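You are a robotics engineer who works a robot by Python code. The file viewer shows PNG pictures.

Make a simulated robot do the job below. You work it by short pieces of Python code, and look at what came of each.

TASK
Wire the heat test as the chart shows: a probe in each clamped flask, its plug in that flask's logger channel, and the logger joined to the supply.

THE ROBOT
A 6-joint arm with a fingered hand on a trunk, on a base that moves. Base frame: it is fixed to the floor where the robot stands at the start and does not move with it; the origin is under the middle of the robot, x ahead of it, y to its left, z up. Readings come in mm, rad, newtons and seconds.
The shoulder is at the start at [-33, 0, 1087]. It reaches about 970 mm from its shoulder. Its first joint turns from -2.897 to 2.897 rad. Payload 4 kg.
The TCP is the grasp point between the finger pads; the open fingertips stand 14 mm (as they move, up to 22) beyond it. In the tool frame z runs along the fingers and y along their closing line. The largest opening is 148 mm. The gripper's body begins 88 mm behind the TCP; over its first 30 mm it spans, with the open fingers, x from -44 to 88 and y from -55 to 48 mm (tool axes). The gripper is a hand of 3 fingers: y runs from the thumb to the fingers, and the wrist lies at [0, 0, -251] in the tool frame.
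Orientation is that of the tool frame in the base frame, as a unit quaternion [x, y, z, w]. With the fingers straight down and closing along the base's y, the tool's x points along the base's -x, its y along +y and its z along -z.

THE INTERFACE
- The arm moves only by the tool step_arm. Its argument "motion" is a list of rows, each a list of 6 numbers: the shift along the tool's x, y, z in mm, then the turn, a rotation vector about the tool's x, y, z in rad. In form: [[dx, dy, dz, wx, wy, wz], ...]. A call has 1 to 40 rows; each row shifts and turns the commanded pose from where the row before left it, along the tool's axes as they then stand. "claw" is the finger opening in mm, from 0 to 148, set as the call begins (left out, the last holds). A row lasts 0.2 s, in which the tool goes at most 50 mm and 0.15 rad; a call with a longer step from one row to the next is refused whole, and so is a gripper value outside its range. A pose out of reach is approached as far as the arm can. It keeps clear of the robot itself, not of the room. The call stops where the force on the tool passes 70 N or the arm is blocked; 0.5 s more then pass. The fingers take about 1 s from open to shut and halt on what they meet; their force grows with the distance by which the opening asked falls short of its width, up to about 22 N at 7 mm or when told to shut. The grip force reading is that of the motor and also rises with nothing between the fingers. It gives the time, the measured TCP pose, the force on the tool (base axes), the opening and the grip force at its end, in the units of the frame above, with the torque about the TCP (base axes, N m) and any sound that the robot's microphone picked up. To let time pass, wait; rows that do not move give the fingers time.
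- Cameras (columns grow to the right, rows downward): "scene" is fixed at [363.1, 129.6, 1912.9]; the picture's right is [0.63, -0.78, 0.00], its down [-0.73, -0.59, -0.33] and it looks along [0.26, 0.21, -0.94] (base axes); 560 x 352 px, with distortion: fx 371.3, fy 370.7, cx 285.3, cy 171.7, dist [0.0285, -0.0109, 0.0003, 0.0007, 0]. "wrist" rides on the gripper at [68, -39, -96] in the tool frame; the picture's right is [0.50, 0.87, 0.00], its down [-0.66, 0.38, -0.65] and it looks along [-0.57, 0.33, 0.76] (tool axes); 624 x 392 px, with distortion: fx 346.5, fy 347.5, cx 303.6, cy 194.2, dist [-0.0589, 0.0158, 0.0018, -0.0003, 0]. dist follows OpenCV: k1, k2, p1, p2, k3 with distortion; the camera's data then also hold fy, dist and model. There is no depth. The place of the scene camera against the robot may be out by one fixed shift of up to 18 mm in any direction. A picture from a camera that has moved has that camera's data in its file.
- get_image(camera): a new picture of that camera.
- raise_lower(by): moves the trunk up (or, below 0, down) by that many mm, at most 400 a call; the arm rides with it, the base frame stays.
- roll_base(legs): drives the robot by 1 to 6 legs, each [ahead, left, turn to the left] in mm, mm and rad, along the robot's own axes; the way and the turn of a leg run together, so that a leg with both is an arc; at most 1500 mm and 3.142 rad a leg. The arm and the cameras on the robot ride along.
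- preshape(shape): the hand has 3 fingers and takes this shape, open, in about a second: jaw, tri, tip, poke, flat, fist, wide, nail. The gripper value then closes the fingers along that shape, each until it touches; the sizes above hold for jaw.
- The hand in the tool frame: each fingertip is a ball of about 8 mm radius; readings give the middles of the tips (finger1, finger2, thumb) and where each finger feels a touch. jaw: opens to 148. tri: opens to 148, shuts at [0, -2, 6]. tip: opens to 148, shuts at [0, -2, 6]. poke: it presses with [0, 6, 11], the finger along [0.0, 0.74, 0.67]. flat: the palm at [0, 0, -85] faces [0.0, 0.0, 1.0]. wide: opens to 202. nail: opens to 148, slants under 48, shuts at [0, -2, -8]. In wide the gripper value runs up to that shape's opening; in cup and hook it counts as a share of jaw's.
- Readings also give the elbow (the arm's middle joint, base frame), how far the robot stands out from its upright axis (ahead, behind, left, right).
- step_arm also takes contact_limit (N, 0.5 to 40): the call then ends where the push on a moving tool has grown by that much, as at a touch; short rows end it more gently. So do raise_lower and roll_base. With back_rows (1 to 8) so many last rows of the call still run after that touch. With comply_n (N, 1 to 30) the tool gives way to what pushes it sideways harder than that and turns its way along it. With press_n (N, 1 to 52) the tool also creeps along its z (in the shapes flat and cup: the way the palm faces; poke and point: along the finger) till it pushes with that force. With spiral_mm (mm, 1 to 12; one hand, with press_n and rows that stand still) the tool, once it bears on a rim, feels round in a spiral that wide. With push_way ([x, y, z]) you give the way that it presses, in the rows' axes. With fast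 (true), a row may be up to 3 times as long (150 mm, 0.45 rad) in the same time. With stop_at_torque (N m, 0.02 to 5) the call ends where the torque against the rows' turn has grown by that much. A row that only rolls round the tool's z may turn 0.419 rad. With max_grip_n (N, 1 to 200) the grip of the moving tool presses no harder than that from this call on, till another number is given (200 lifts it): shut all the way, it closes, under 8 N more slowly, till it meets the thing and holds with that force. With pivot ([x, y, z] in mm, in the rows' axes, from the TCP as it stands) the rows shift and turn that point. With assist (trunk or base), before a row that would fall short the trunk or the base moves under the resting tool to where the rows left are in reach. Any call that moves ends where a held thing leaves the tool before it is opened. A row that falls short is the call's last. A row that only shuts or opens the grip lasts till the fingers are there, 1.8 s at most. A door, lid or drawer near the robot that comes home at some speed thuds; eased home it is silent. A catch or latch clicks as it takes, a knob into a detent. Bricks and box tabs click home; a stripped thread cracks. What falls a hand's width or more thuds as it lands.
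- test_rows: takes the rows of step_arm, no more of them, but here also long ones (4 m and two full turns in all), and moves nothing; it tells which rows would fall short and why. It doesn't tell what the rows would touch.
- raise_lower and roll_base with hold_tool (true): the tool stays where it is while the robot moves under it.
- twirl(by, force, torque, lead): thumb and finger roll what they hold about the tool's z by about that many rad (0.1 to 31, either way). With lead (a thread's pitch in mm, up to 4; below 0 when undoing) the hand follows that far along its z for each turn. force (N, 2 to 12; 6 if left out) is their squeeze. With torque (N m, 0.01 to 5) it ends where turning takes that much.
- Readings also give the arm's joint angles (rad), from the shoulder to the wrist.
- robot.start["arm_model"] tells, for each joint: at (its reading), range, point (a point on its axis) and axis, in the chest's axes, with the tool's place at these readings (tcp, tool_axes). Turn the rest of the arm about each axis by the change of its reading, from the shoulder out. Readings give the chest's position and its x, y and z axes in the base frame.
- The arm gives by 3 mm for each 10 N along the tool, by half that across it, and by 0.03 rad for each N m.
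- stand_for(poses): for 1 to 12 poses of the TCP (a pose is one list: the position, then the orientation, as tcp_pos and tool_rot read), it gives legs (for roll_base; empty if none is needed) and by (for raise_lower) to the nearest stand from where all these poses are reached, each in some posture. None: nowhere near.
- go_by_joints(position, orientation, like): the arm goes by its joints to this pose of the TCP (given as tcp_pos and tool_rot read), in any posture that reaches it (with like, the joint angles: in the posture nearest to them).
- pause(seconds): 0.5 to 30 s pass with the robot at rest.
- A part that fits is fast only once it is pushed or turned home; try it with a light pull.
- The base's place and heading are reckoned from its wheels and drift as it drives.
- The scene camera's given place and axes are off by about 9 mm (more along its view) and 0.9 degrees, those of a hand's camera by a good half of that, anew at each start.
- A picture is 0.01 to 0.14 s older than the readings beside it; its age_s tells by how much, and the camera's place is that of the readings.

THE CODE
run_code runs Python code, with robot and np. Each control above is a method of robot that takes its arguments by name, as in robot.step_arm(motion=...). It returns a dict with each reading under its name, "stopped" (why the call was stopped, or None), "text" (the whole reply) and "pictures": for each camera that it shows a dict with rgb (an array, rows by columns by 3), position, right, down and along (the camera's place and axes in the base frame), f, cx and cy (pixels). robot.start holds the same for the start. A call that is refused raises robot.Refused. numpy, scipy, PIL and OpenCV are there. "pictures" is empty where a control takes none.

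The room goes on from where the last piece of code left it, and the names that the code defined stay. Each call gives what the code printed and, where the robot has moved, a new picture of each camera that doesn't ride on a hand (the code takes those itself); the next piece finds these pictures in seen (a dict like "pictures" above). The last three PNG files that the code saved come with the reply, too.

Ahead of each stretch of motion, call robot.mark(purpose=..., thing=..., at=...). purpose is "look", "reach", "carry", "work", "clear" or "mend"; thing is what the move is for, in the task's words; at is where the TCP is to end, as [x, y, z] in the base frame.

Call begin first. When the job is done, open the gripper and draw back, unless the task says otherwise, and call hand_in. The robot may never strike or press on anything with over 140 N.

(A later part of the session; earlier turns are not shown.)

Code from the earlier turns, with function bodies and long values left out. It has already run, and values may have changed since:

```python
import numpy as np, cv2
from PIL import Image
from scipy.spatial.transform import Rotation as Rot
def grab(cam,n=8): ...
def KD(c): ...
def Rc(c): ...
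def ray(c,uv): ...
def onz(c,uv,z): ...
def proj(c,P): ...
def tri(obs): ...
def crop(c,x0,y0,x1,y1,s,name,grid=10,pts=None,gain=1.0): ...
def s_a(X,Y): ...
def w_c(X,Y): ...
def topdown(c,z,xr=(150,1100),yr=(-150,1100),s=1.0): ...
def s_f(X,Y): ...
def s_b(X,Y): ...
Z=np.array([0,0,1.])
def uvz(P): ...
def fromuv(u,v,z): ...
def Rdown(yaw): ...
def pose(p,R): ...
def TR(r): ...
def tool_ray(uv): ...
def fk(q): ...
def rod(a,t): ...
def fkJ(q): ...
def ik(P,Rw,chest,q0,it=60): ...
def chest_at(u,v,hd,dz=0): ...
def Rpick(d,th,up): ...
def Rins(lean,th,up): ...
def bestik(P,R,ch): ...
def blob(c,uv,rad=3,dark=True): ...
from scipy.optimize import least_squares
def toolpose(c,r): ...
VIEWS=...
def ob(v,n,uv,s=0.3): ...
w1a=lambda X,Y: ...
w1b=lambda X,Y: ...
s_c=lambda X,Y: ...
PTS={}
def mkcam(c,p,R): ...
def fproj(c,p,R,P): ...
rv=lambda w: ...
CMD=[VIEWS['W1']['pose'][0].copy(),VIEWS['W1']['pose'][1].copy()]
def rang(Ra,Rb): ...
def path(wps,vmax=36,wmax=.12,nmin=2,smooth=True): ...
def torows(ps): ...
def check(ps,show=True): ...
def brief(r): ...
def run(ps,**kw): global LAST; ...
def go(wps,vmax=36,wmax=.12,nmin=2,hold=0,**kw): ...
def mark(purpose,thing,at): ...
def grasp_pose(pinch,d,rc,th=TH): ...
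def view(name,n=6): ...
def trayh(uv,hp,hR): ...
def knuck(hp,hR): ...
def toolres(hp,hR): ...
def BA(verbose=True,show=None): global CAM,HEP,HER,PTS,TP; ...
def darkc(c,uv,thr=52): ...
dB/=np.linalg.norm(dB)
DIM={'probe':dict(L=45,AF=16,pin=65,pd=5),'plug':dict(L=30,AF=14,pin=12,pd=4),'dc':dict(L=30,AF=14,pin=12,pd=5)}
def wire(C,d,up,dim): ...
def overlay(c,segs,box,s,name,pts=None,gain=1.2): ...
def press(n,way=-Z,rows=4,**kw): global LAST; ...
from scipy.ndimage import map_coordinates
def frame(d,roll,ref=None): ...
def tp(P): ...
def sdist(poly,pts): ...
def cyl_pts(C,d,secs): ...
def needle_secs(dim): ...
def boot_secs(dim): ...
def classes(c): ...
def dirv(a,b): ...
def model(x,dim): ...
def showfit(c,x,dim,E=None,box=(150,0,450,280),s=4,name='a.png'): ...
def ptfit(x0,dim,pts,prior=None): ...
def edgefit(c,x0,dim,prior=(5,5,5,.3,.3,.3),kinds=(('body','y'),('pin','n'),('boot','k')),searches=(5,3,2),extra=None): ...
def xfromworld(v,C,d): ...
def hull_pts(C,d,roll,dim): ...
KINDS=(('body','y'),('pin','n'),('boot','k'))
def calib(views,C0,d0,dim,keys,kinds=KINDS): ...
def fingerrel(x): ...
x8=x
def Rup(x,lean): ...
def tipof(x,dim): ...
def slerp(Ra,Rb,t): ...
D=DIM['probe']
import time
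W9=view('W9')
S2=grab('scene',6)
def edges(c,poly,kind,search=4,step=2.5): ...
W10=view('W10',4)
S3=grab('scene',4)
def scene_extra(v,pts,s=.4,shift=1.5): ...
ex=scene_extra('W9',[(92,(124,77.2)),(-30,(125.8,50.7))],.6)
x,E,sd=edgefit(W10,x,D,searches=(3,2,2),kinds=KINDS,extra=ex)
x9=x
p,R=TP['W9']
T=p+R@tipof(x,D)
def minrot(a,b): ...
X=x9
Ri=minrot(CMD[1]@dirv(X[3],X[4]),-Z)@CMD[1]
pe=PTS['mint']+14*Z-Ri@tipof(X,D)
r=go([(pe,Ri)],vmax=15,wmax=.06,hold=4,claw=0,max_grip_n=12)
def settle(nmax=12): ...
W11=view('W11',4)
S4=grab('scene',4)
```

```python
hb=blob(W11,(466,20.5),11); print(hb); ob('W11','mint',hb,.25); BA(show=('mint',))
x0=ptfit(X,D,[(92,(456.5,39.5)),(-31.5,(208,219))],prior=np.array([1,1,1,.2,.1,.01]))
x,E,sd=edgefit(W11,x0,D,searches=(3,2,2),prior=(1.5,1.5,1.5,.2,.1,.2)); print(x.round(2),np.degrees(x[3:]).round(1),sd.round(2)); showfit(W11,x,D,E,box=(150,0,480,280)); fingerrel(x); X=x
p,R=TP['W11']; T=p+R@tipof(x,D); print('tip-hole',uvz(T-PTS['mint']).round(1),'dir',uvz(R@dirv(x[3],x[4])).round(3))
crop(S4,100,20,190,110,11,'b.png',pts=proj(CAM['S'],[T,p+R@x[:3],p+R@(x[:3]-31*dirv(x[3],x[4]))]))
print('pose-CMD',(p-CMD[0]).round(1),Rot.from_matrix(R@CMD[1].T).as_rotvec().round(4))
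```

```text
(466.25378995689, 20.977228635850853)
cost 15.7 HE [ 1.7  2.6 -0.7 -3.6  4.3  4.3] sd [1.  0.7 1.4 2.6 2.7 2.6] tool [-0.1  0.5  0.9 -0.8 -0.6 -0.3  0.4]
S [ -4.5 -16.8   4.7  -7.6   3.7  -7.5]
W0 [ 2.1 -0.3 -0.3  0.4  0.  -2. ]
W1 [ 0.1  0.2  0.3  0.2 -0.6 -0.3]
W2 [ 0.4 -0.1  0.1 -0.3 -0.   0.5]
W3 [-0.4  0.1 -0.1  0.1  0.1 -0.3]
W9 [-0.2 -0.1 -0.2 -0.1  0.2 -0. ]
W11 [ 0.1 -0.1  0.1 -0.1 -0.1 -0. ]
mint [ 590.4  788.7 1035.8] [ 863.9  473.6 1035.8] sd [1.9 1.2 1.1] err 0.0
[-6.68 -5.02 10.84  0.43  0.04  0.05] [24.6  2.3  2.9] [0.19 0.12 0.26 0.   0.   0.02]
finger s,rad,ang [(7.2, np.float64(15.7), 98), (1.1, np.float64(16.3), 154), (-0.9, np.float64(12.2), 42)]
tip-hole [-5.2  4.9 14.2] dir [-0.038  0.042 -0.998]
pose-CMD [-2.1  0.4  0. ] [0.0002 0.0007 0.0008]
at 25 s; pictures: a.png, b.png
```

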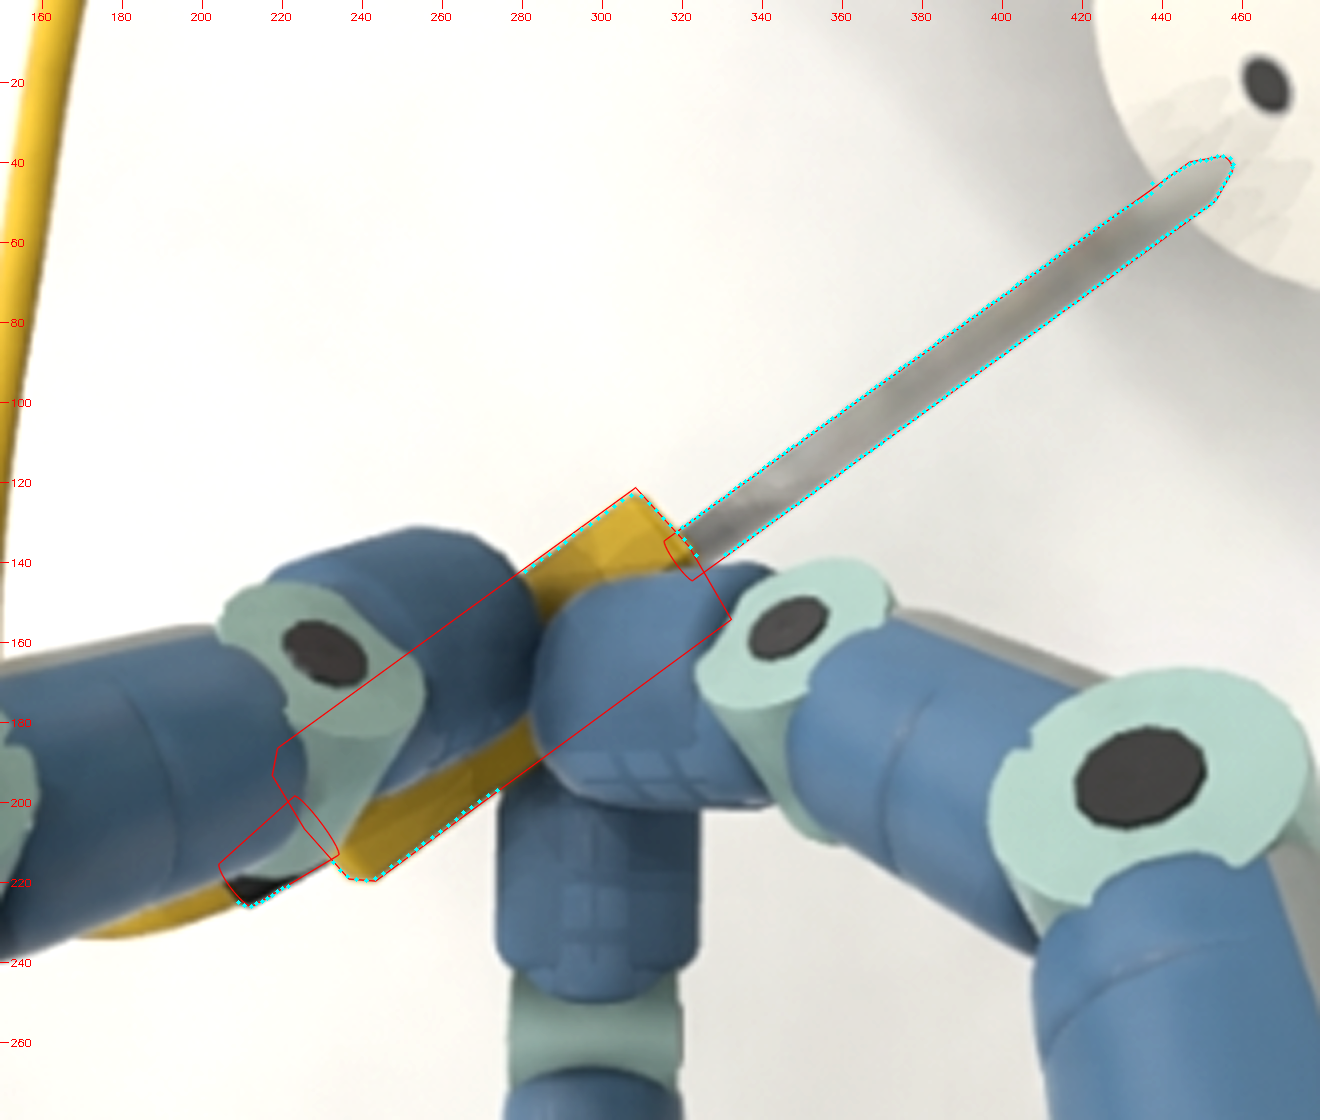

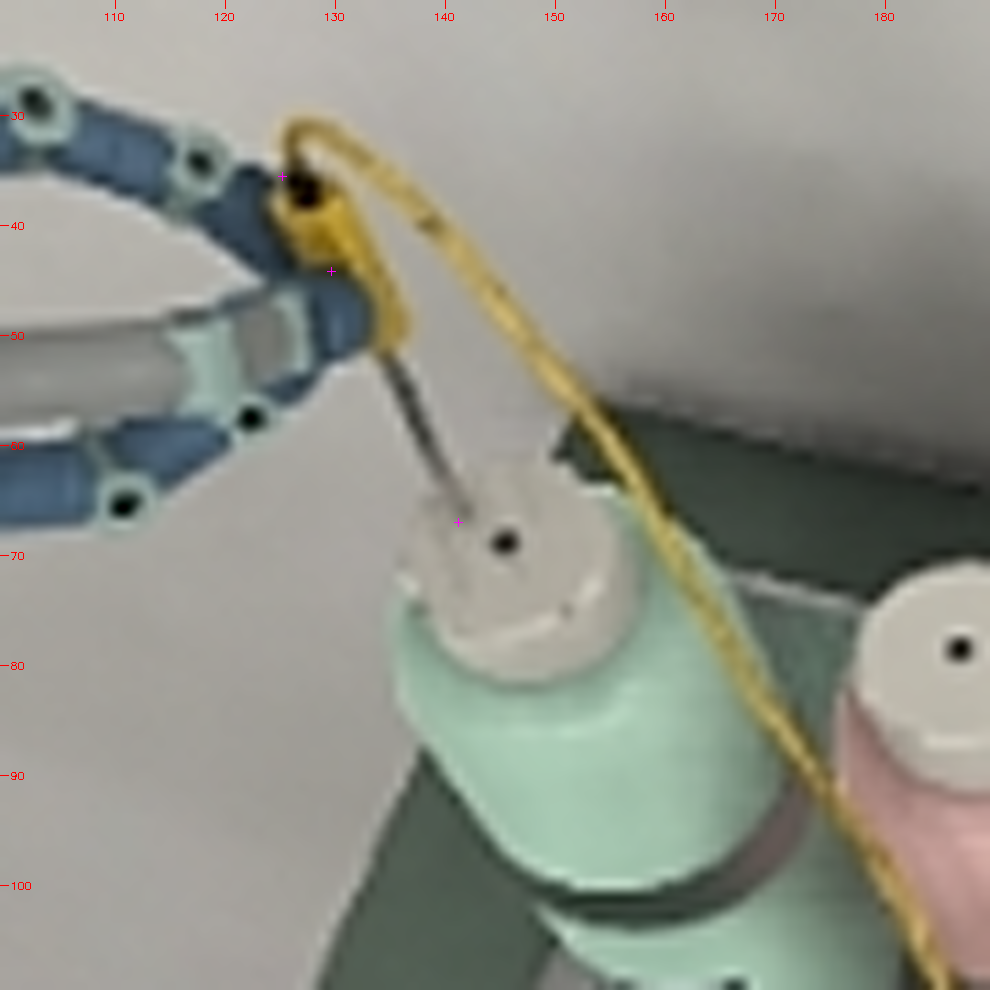

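```python
dm,xs,Es,y=calib(['W2','W3','W4'],PTS['Bprobe']-1*dB,dB,DIM['probe'],['L','AF','pin','pd']); print(PTS['Bprobe'],PTS['Btip'])
def needle_line(c,A,B,t0=.3,t1=.85):
    g=c['f64'].mean(2); A=np.array(A);B=np.array(B); e=(B-A)/np.linalg.norm(B-A); n=np.array([e[1],-e[0]]); out=[]
    for t in np.linspace(t0,t1,12):
        s=np.arange(-3.5,3.51,.25); xy=A+t*(B-A)+s[:,None]*n; v=map_coordinates(g,[xy[:,1],xy[:,0]],order=1); bg=np.linspace(v[:2].mean(),v[-2:].mean(),len(v)); w=np.clip(bg-v,0,None); w=np.clip(w-.3*w.max(),0,None)
        if w.max()>4: out.append(A+t*(B-A)+n*(w@s)/w.sum())
    return np.array(out)
def scene_line_extra(v,pts,dim,s=1.0):
    p,R=TP.get(v,VIEWS[v]['pose'])
    def f(x):
        d=dirv(x[3],x[4]); A,B=proj(CAM['S'],[p+R@(x[:3]+dim['L']/2*d),p+R@tipof(x,dim)]); e=(B-A)/np.linalg.norm(B-A); return (pts-A)@np.array([e[1],-e[0]])/s
    return f
NL=needle_line(S4,(134.5,51.5),(142.3,66.7),.15,.85)
for sc in (1,1.01,1.02,1.03):
    Dd={k:(v*sc if k!='cs' else v) for k,v in dm.items()}
    x,E,sd=edgefit(W11,X,Dd,searches=(3,2,2),prior=(3,3,3,.2,.1,.2)); T=p+R@tipof(x,Dd)
    print(sc,x.round(2),uvz(T-PTS['mint']).round(1),scene_line_extra('W11',NL,Dd)(x).round(1)[[0,5,-1]],proj(CAM['S'],T).round(1),proj(CAM['W11'],np.r_[T[:2],PTS['mint'][2]]).round(1)); fingerrel(x)
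crop(W11,415,0,505,80,12,'a.png',gain=1.0); a=np.array(Image.open('a.png')).astype(float); Image.fromarray(np.clip((a-165)*4,0,255).astype(np.uint8)).save('a.png')
```

```text
[ 4.9479e+02  5.3858e+02  8.0834e+02  1.7900e+00 -1.0000e-02] {'L': 44.08, 'AF': 15.54, 'pin': 70.37, 'pd': 4.81, 'ch': 2.05, 'cs': 0.79, 'cone': 3.25, 'tipr': 1.04, 'b0': 3.57, 'b1': 2.62, 'bl': 9.62} [ 0.  -0.1 -0.1  0.4 -0.3  0.2 -0.5  0.7  0. ]
[494.32322413 539.86957026 808.0583661 ] [474.72602956 629.81726155 808.10513362]
1 [-7.07 -4.89 11.35  0.43  0.04  0.05] [-4.5  4.8 13.6] [0.8 0.5 0.3] [141.4  66.9] [478.8  22.8]
finger s,rad,ang [(7.2, np.float64(16.3), 97), (1.2, np.float64(16.3), 152), (-0.9, np.float64(12.8), 43)]
1.01 [-7.9  -4.53 12.53  0.43  0.04  0.05] [-3.4  4.6 12.6] [ 0.4  0.1 -0. ] [141.7  66.8] [477.3  23.9]
finger s,rad,ang [(7.2, np.float64(17.5), 94), (1.1, np.float64(16.4), 147), (-0.9, np.float64(14.2), 45)]
1.02 [-8.76 -4.17 13.74  0.43  0.04  0.05] [-1.9  4.3 11.6] [-0.2 -0.4 -0.5] [142.2  66.6] [475.1  25.7]
finger s,rad,ang [(7.2, np.float64(18.8), 92), (1.1, np.float64(16.6), 141), (-0.9, np.float64(15.6), 47)]
1.03 [-9.53 -3.84 14.84  0.43  0.04  0.05] [-0.5  4.1 10.6] [-0.6 -0.8 -0.9] [142.6  66.4] [473.2  27.1]
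finger s,rad,ang [(7.2, np.float64(20.0), 90), (1.1, np.float64(17.0), 137), (-0.9, np.float64(17.0), 48)]
at 25 s; pictures: a.png
```

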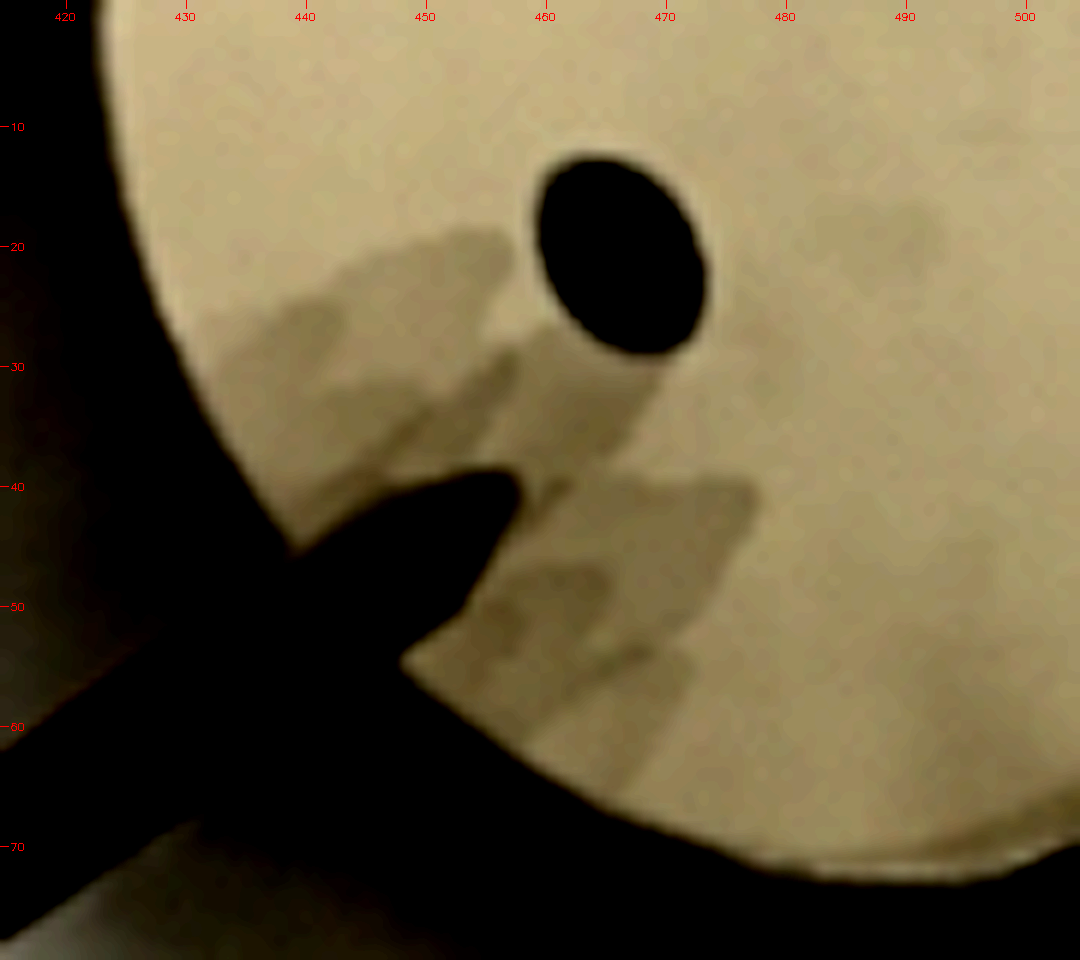

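```python
DIM['probe']={k:(v*1.01 if k!='cs' else v) for k,v in dm.items()}; D=DIM['probe']
X,E,sd=edgefit(W11,X,D,searches=(3,2,2),prior=(3,3,3,.2,.1,.2))
def resync(v): 
    CMD[0]=TP.get(v,VIEWS[v]['pose'])[0].copy()
def aim(hole,h,x,dim,frac=1.):
    Q=minrot(CMD[1]@dirv(x[3],x[4]),-Z); Q=slerp(np.eye(3),Q,frac); Ri=Q@CMD[1]; return hole+h*Z-Ri@tipof(x,dim),Ri
resync('W11')
r=go([aim(PTS['mint'],3.5,X,D)],vmax=5,wmax=.03,hold=1)
print('settle',settle())
W12=view('W12',4); S5=grab('scene',6)
def measure(v,hole,x0,dim,box=(150,0,520,280),prior=(1.5,1.5,1.5,.2,.1,.2),searches=(4,3,2),hrad=11,findhole=True,kinds=KINDS):
    c=VIEWS[v]['c']; x,E,sd=edgefit(c,x0,dim,searches=searches,prior=prior,kinds=kinds); showfit(c,x,dim,E,box=box,s=4 if box[2]-box[0]>250 else 6)
    p,R=VIEWS[v]['pose']; T=p+R@tipof(x,dim); print('x',x[:3].round(1),np.degrees(x[3:]).round(1),{k:len(e) for k,e in E.items()}); fingerrel(x)
    H=np.array(hole)
    if findhole:
        hb=blob(c,proj(CAM[v],hole),hrad); H=onz(CAM[v],hb,hole[2]); print('hole px',np.round(hb,1),'pred',proj(CAM[v],hole).round(1),'shift',uvz(H-hole).round(1))
    print('tip-hole',uvz(T-H).round(1),'dir',uvz(R@dirv(x[3],x[4])).round(3)); return x,T,H
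X,T,H=measure('W12',PTS['mint'],X,D,findhole=False)
print(proj(CAM['W12'],PTS['mint']))
crop(W12,415,0,505,80,12,'b.png',gain=1.0,pts=proj(CAM['W12'],[PTS['mint'],np.r_[T[:2],PTS['mint'][2]]]))
crop(S5,115,30,175,90,15,'c.png',pts=proj(CAM['S'],[T,T+70*Z]))
```

```text
rows 2 margin 0.58 jump 0.03 err 0.0 min|j5| 1.42 [-0.84  0.61  0.    1.29 -1.3   1.43 -0.16]
stop: None | t 26.2 | tcp [575.9, 792.6, 1129.1] d [ 0.2 -0.1 -0.4] | F [0.2, -0.4, 0.1] T [0.01, -0.01, -0.01] | gap 15.3 gf 8.5 tips [[3.6, 3.1, -0.4], [-10.7, 9.3, 4.1], [0.4, -11.7, 3.5]] | q [-0.843, 0.607, 0.0, 1.292, -1.302, 1.426, -0.154]
    touch: [[1.2, 1.0, 7.8], [-10.9, 3.5, 13.0], [-3.4, -9.1, 7.8]]
    joints allow a turn about the tool's z of: [3.142, -2.793]
settle 2
x [-7.9 -4.5 12.5] [24.5  2.3  2.8] {'body': 44, 'pin': 221, 'boot': 11}
finger s,rad,ang [(7.2, np.float64(17.5), 94), (1.1, np.float64(16.4), 147), (-0.9, np.float64(14.2), 45)]
tip-hole [1.1 0.5 2.9] dir [ 0.002 -0.    -1.   ]
[461.42408075  34.29186781]
at 26 s; pictures: scene, a.png, b.png, c.png
```

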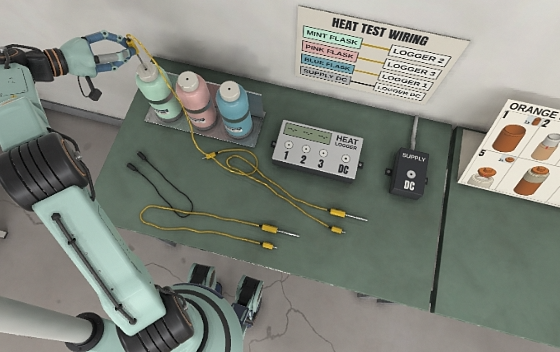

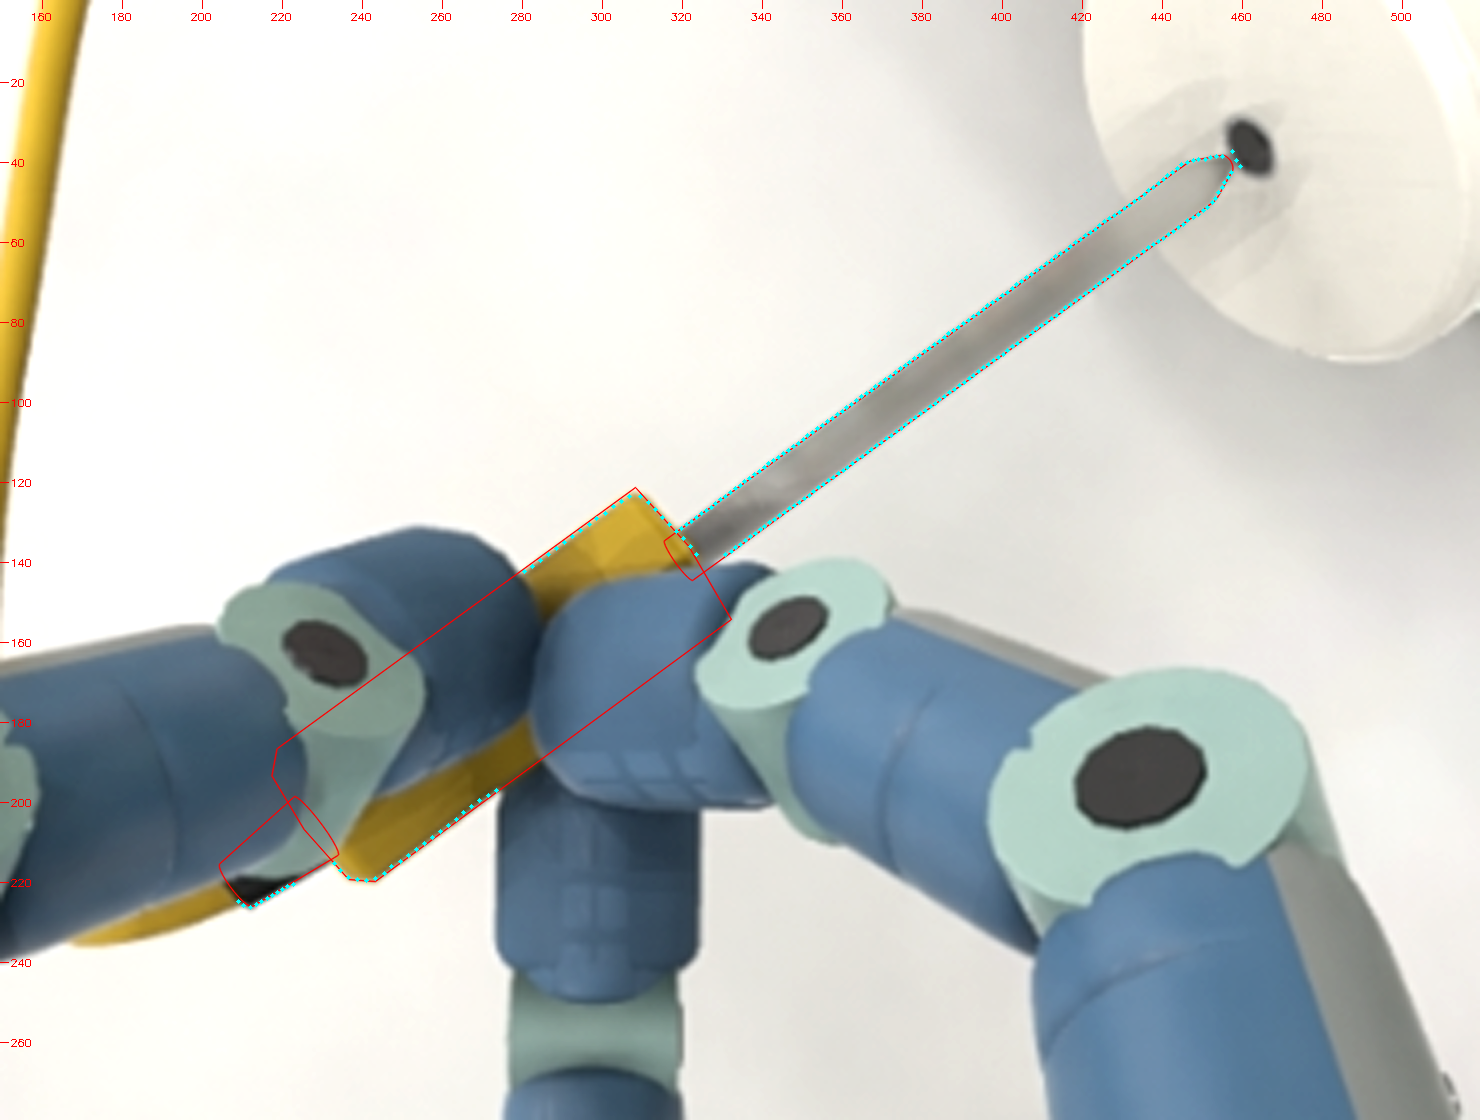

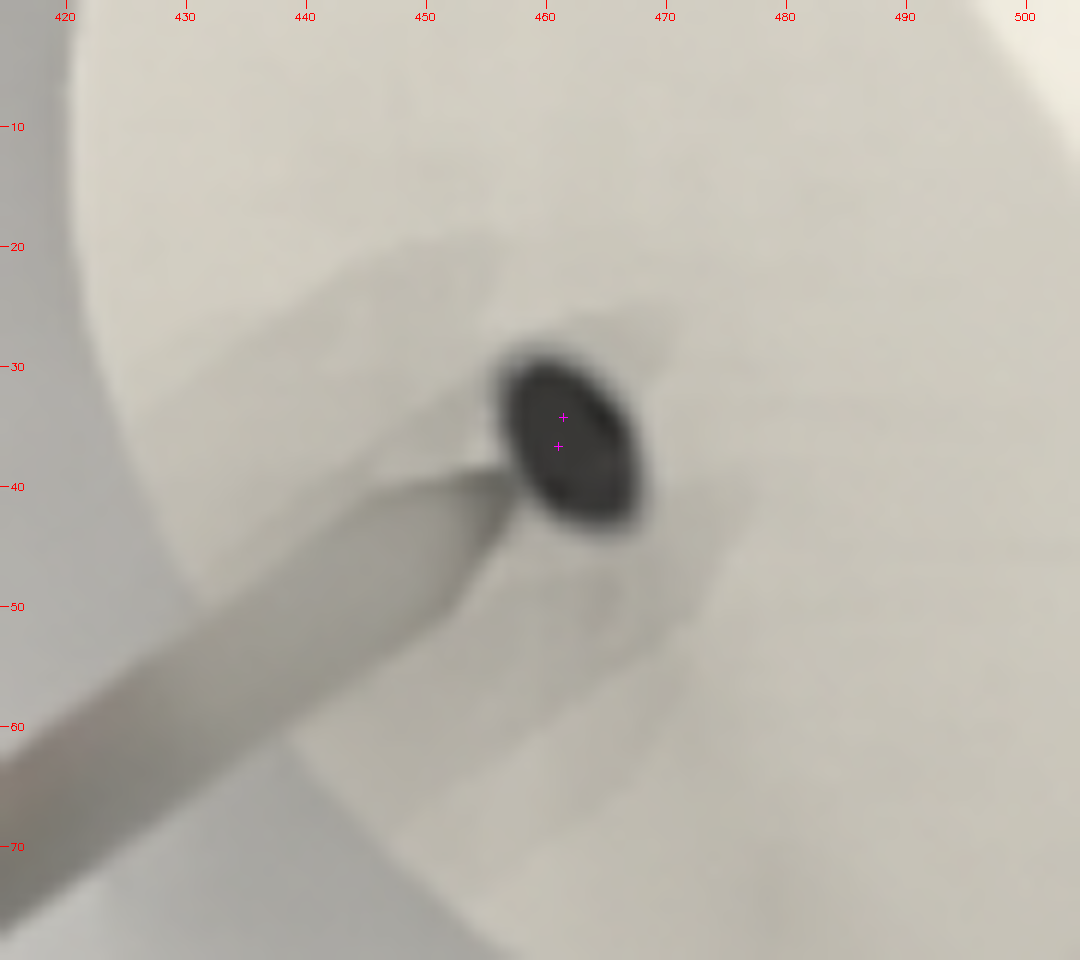

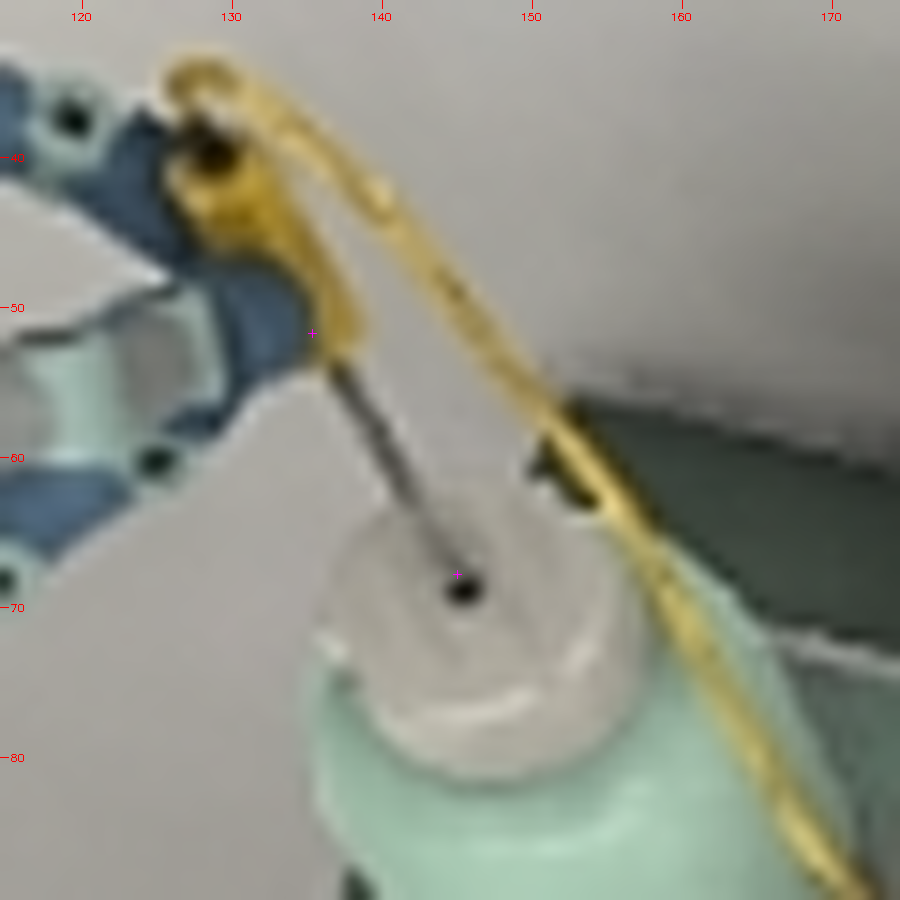

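```python
mark('work','probe into the mint flask',CMD[0]-72*Z)
r=go([(CMD[0]-22*Z,None)],vmax=3,contact_limit=3)
W13=view('W13',3)
x,T,H=measure('W13',PTS['mint'],X,D,findhole=False)
```

```text
rows 10 margin 0.58 jump 0.01 err 0.0 min|j5| 1.41 [-0.84  0.63  0.    1.32 -1.31  1.41 -0.11]
stop: None | t 28.7 | tcp [576.1, 792.6, 1106.0] d [ 0.4 -0.1 -1.5] | F [0.1, -0.8, -0.5] T [-0.01, -0.02, 0.01] | gap 15.4 gf 8.4 tips [[4.2, 1.5, 0.1], [-10.7, 9.3, 4.1], [0.4, -11.7, 3.5]] | q [-0.838, 0.632, 0.0, 1.314, -1.309, 1.41, -0.11]
    touch: [[0.8, 1.0, 8.3], [-10.7, 3.9, 12.9], [-4.5, -9.1, 8.3]]
    joints allow a turn about the tool's z of: [2.967, -2.793]
x [-8.  -4.4 12.7] [23.6  1.6  1.5] {'body': 44, 'pin': 175, 'boot': 10}
finger s,rad,ang [(7.3, np.float64(17.0), 88), (1.0, np.float64(16.4), 146), (-0.7, np.float64(14.4), 46)]
tip-hole [ -0.4   0.3 -19.5] dir [-0.016  0.002 -1.   ]
at 29 s; pictures: scene, a.png
```

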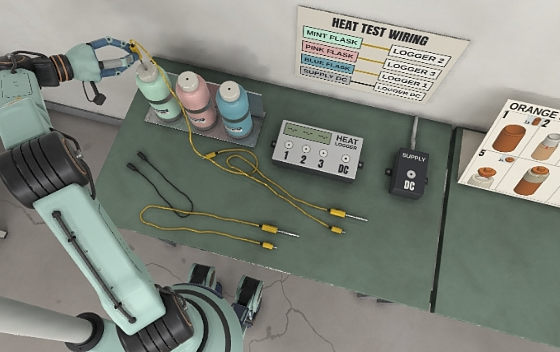

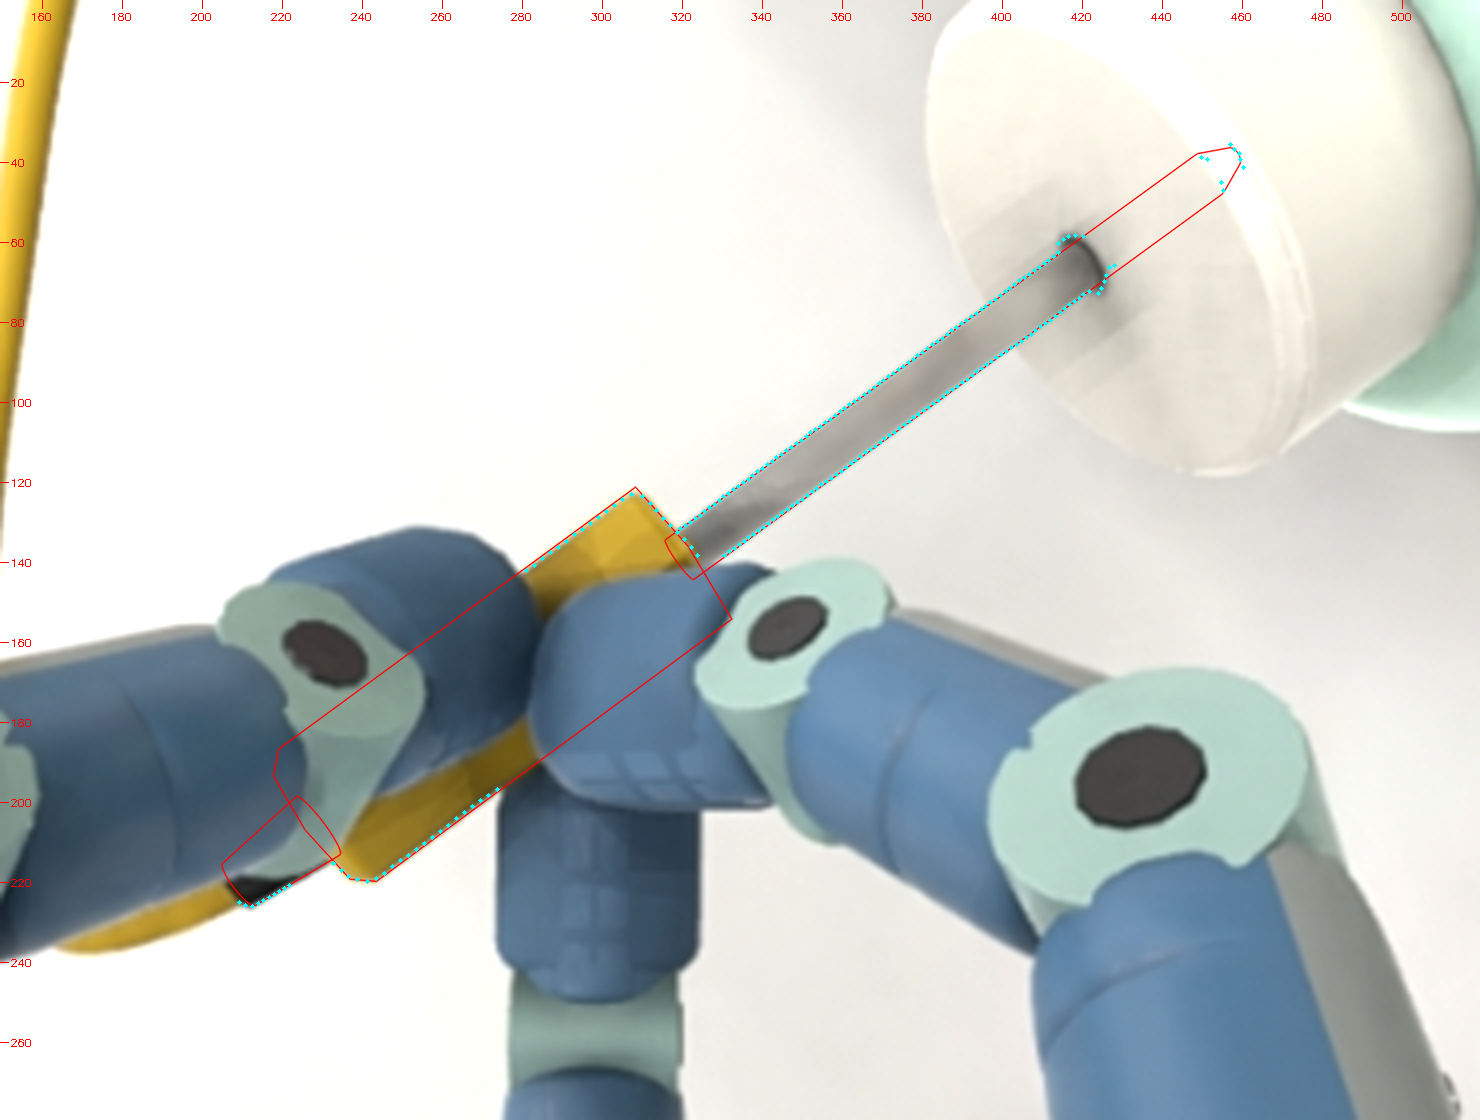

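```python
r=go([(CMD[0]-54*Z,None)],vmax=5,contact_limit=6)
W14=view('W14',3)
x,T,H=measure('W14',PTS['mint'],x,D,findhole=False,kinds=(KINDS[0],KINDS[2]))
crop(W14,200,40,460,260,5,'b.png',grid=20)
```

```text
rows 13 margin 0.60 jump 0.01 err 0.0 min|j5| 1.37 [-0.83  0.69  0.    1.36 -1.33  1.37 -0.01]
stop: stopped in row 7: the force on the tool changed by as much as was asked; the commanded pose now lies on the row's line, as far along as the tool got | t 30.6 | tcp [575.1, 792.9, 1086.1] d [0. 0. 0.] | F [-3.4, -0.4, -5.1] T [0.06, 0.05, 0.0] | gap 14.5 gf 12.4 tips [[0.5, 2.4, -1.3], [-10.8, 7.6, 5.4], [0.4, -11.7, 3.5]] | q [-0.834, 0.653, 0.0, 1.335, -1.316, 1.396, -0.07]
    touch: [[-2.0, 0.6, 7.0], [-11.5, 3.7, 12.7], [-4.6, -9.1, 8.8]]
    joints allow a turn about the tool's z of: [2.967, -2.793]
    stopped in row 7: the force on the tool changed by as much as was asked; the commanded pose now lies on the row's line, as far along as the tool got
x [-8.3 -4.3 12.5] [23.7  1.6  1.3] {'body': 28, 'boot': 10}
finger s,rad,ang [(4.5, np.float64(17.1), 97), (0.9, np.float64(14.0), 148), (-0.4, np.float64(14.5), 45)]
tip-hole [ -0.7   0.9 -39.6] dir [-0.017 -0.001 -1.   ]
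at 31 s; pictures: scene, a.png, b.png
```

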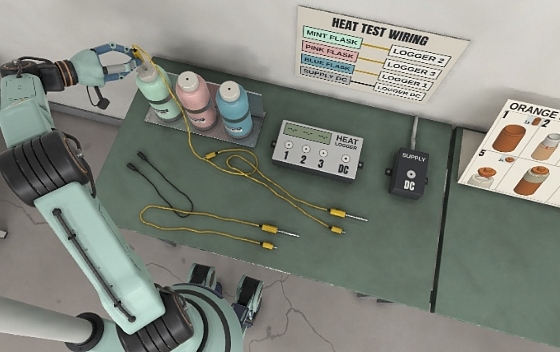

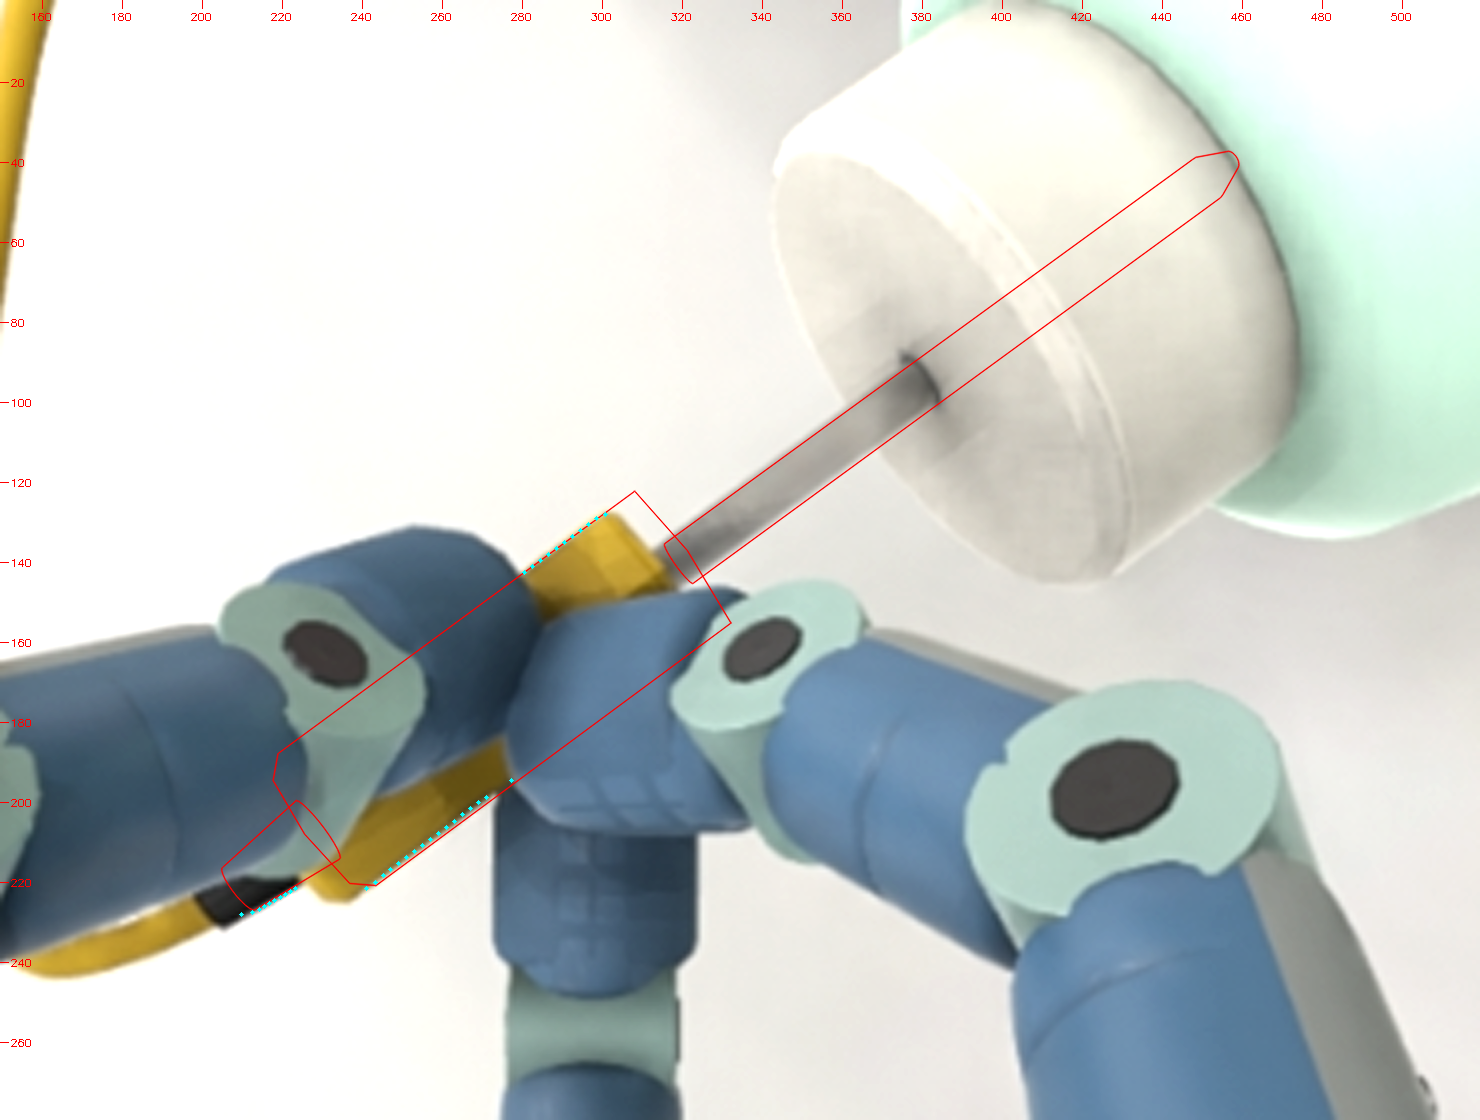

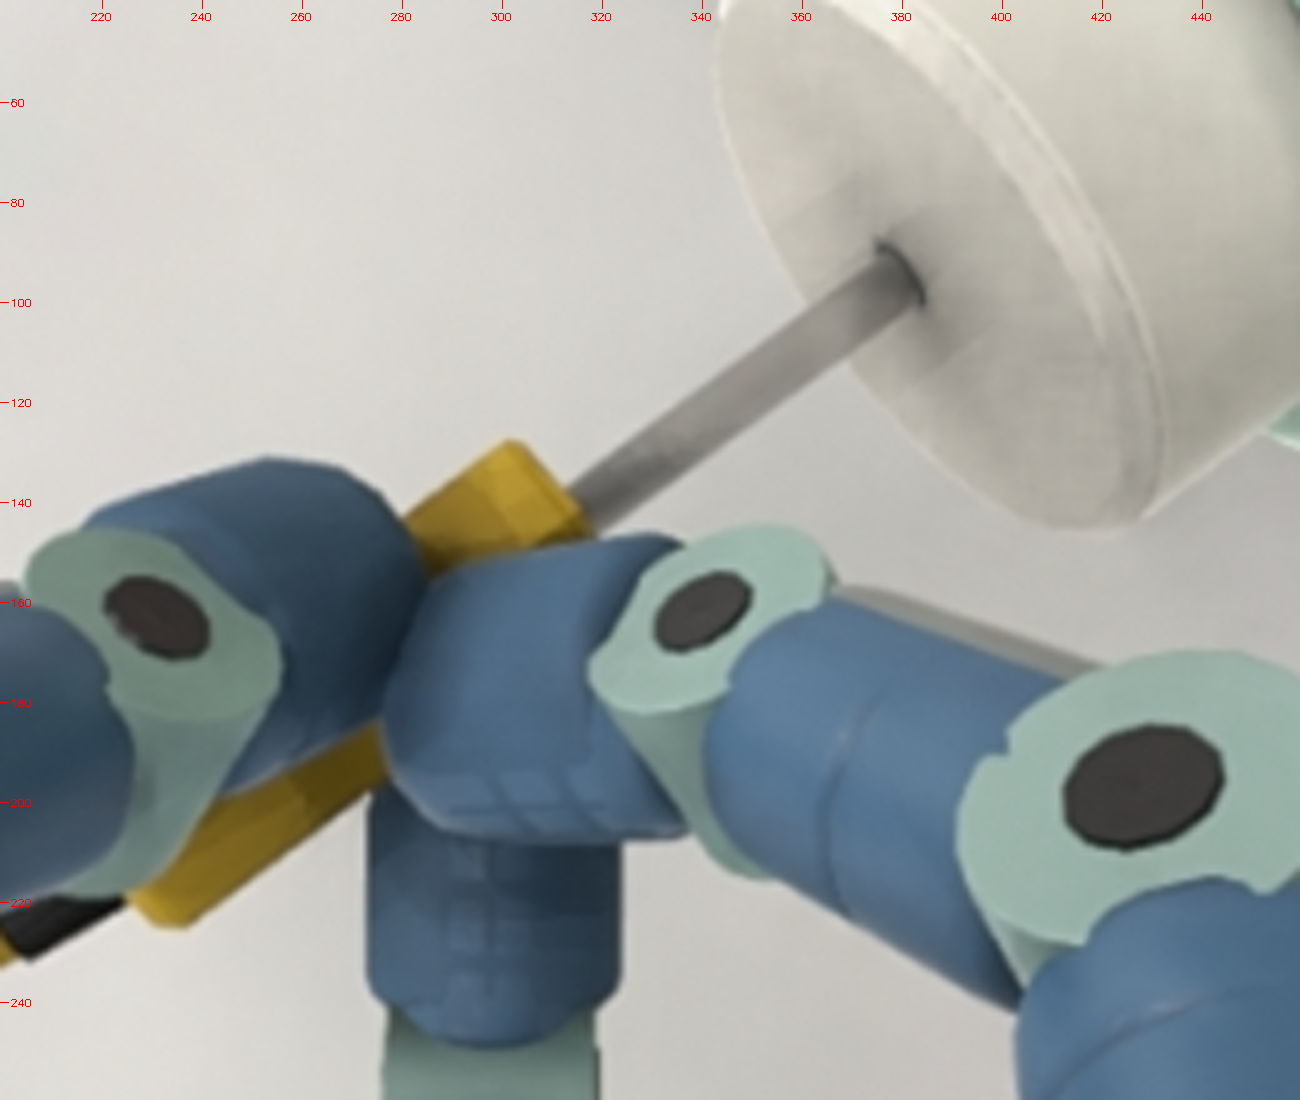

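```python
x[:3]-=3.3*dirv(x[3],x[4]); x,T,H=measure('W14',PTS['mint'],x,D,findhole=False,kinds=(KINDS[0],KINDS[2]),prior=(.7,.7,.7,.02,.02,.1)); X=x
resync('W14')
r=go([(CMD[0]+np.array([-1.2,0,-2]),None),(CMD[0]+np.array([-1.2,0,-7]),None)],vmax=1.5,contact_limit=13,hold=2)
W15=view('W15',3)
x,T,H=measure('W15',PTS['mint'],x,D,findhole=False,kinds=(KINDS[0],KINDS[2]),prior=(2,2,2,.02,.02,.1),searches=(7,4,2))
```

```text
x [-10.5  -5.8  11.3] [23.8  1.9  2. ] {'body': 45, 'boot': 16}
finger s,rad,ang [(7.4, np.float64(17.0), 97), (3.9, np.float64(14.1), 148), (2.4, np.float64(14.4), 45)]
tip-hole [ -0.3   1.  -36.7] dir [-0.012  0.002 -1.   ]
rows 7 margin 0.61 jump 0.00 err 0.0 min|j5| 1.39 [-0.83  0.66  0.    1.34 -1.32  1.39 -0.06]
stop: None | t 32.6 | tcp [575.2, 791.4, 1083.4] d [ 0.4 -2.1  4.1] | F [-0.4, -1.0, 5.5] T [0.0, -0.08, 0.01] | gap 15.8 gf 12.1 tips [[0.3, 1.7, -2.5], [-10.8, 7.6, 5.4], [0.4, -11.7, 3.5]] | q [-0.836, 0.656, 0.0, 1.342, -1.323, 1.396, -0.056]
    mean force: [0.21, -0.19, 6.06]
    touch: [[-1.2, -3.1, 5.5], [-12.3, 3.2, 13.2], [-3.9, -10.6, 8.7]]
    joints allow a turn about the tool's z of: [2.967, -2.967]
x [-10.5  -5.8  11.3] [23.8  1.9  2. ] {'body': 27, 'boot': 9}
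finger s,rad,ang [(6.4, np.float64(17.9), 95), (3.9, np.float64(14.1), 148), (2.4, np.float64(14.4), 45)]
tip-hole [ -1.2  -0.6 -38.6] dir [-0.004  0.001 -1.   ]
at 33 s; pictures: scene, a.png
```

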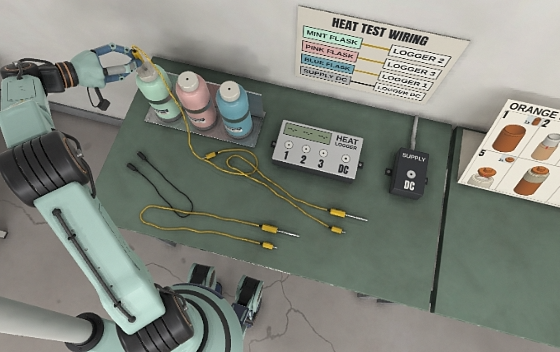

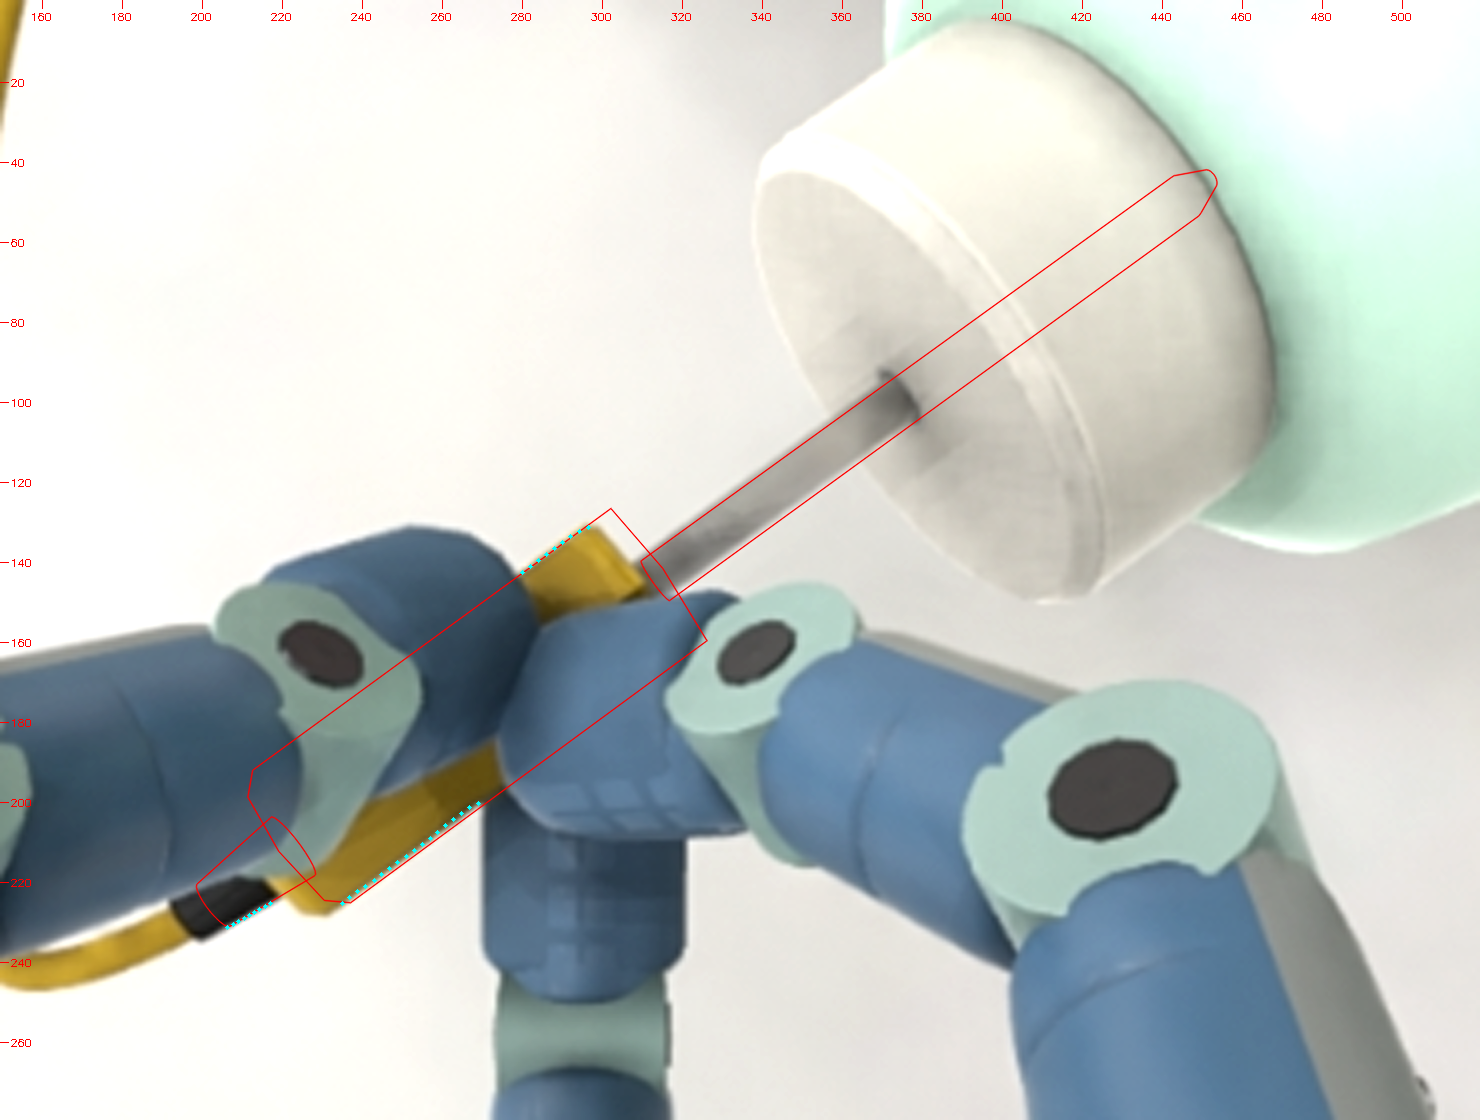

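```python
x[:3]-=2.5*dirv(x[3],x[4])
r=go([(CMD[0]-7*Z,None)],vmax=2,contact_limit=11,hold=2)
W16=view('W16',3)
x[:3]-=2.*dirv(x[3],x[4])
x,T,H=measure('W16',PTS['mint'],x,D,findhole=False,kinds=(KINDS[0],KINDS[2]),prior=(2,2,2,.02,.02,.1),searches=(7,4,2))
```

```text
rows 6 margin 0.61 jump 0.01 err 0.0 min|j5| 1.39 [-0.83  0.67  0.    1.34 -1.32  1.39 -0.04]
stop: None | t 34.4 | tcp [574.2, 792.7, 1077.3] d [-0.6 -0.8  5. ] | F [-0.4, 0.5, 8.0] T [-0.02, -0.09, 0.0] | gap 16.3 gf 11.8 tips [[0.3, 1.7, -2.5], [-11.7, 7.9, 4.8], [0.4, -11.7, 3.5]] | q [-0.834, 0.667, 0.0, 1.344, -1.326, 1.391, -0.044]
    mean force: [-0.25, -0.28, 8.08]
    touch: [[-0.8, -3.9, 5.0], [-12.3, 1.5, 12.1], [-3.2, -10.3, 7.9]]
    joints allow a turn about the tool's z of: [2.967, -2.967]
x [-15.3  -9.4   8.8] [24.7  1.2  0.6] {'body': 27, 'boot': 13}
finger s,rad,ang [(12.6, np.float64(18.3), 97), (9.3, np.float64(15.5), 149), (8.9, np.float64(14.2), 47)]
tip-hole [ -0.8  -1.2 -39.6] dir [-0.001 -0.017 -1.   ]
at 34 s; pictures: scene, a.png
```

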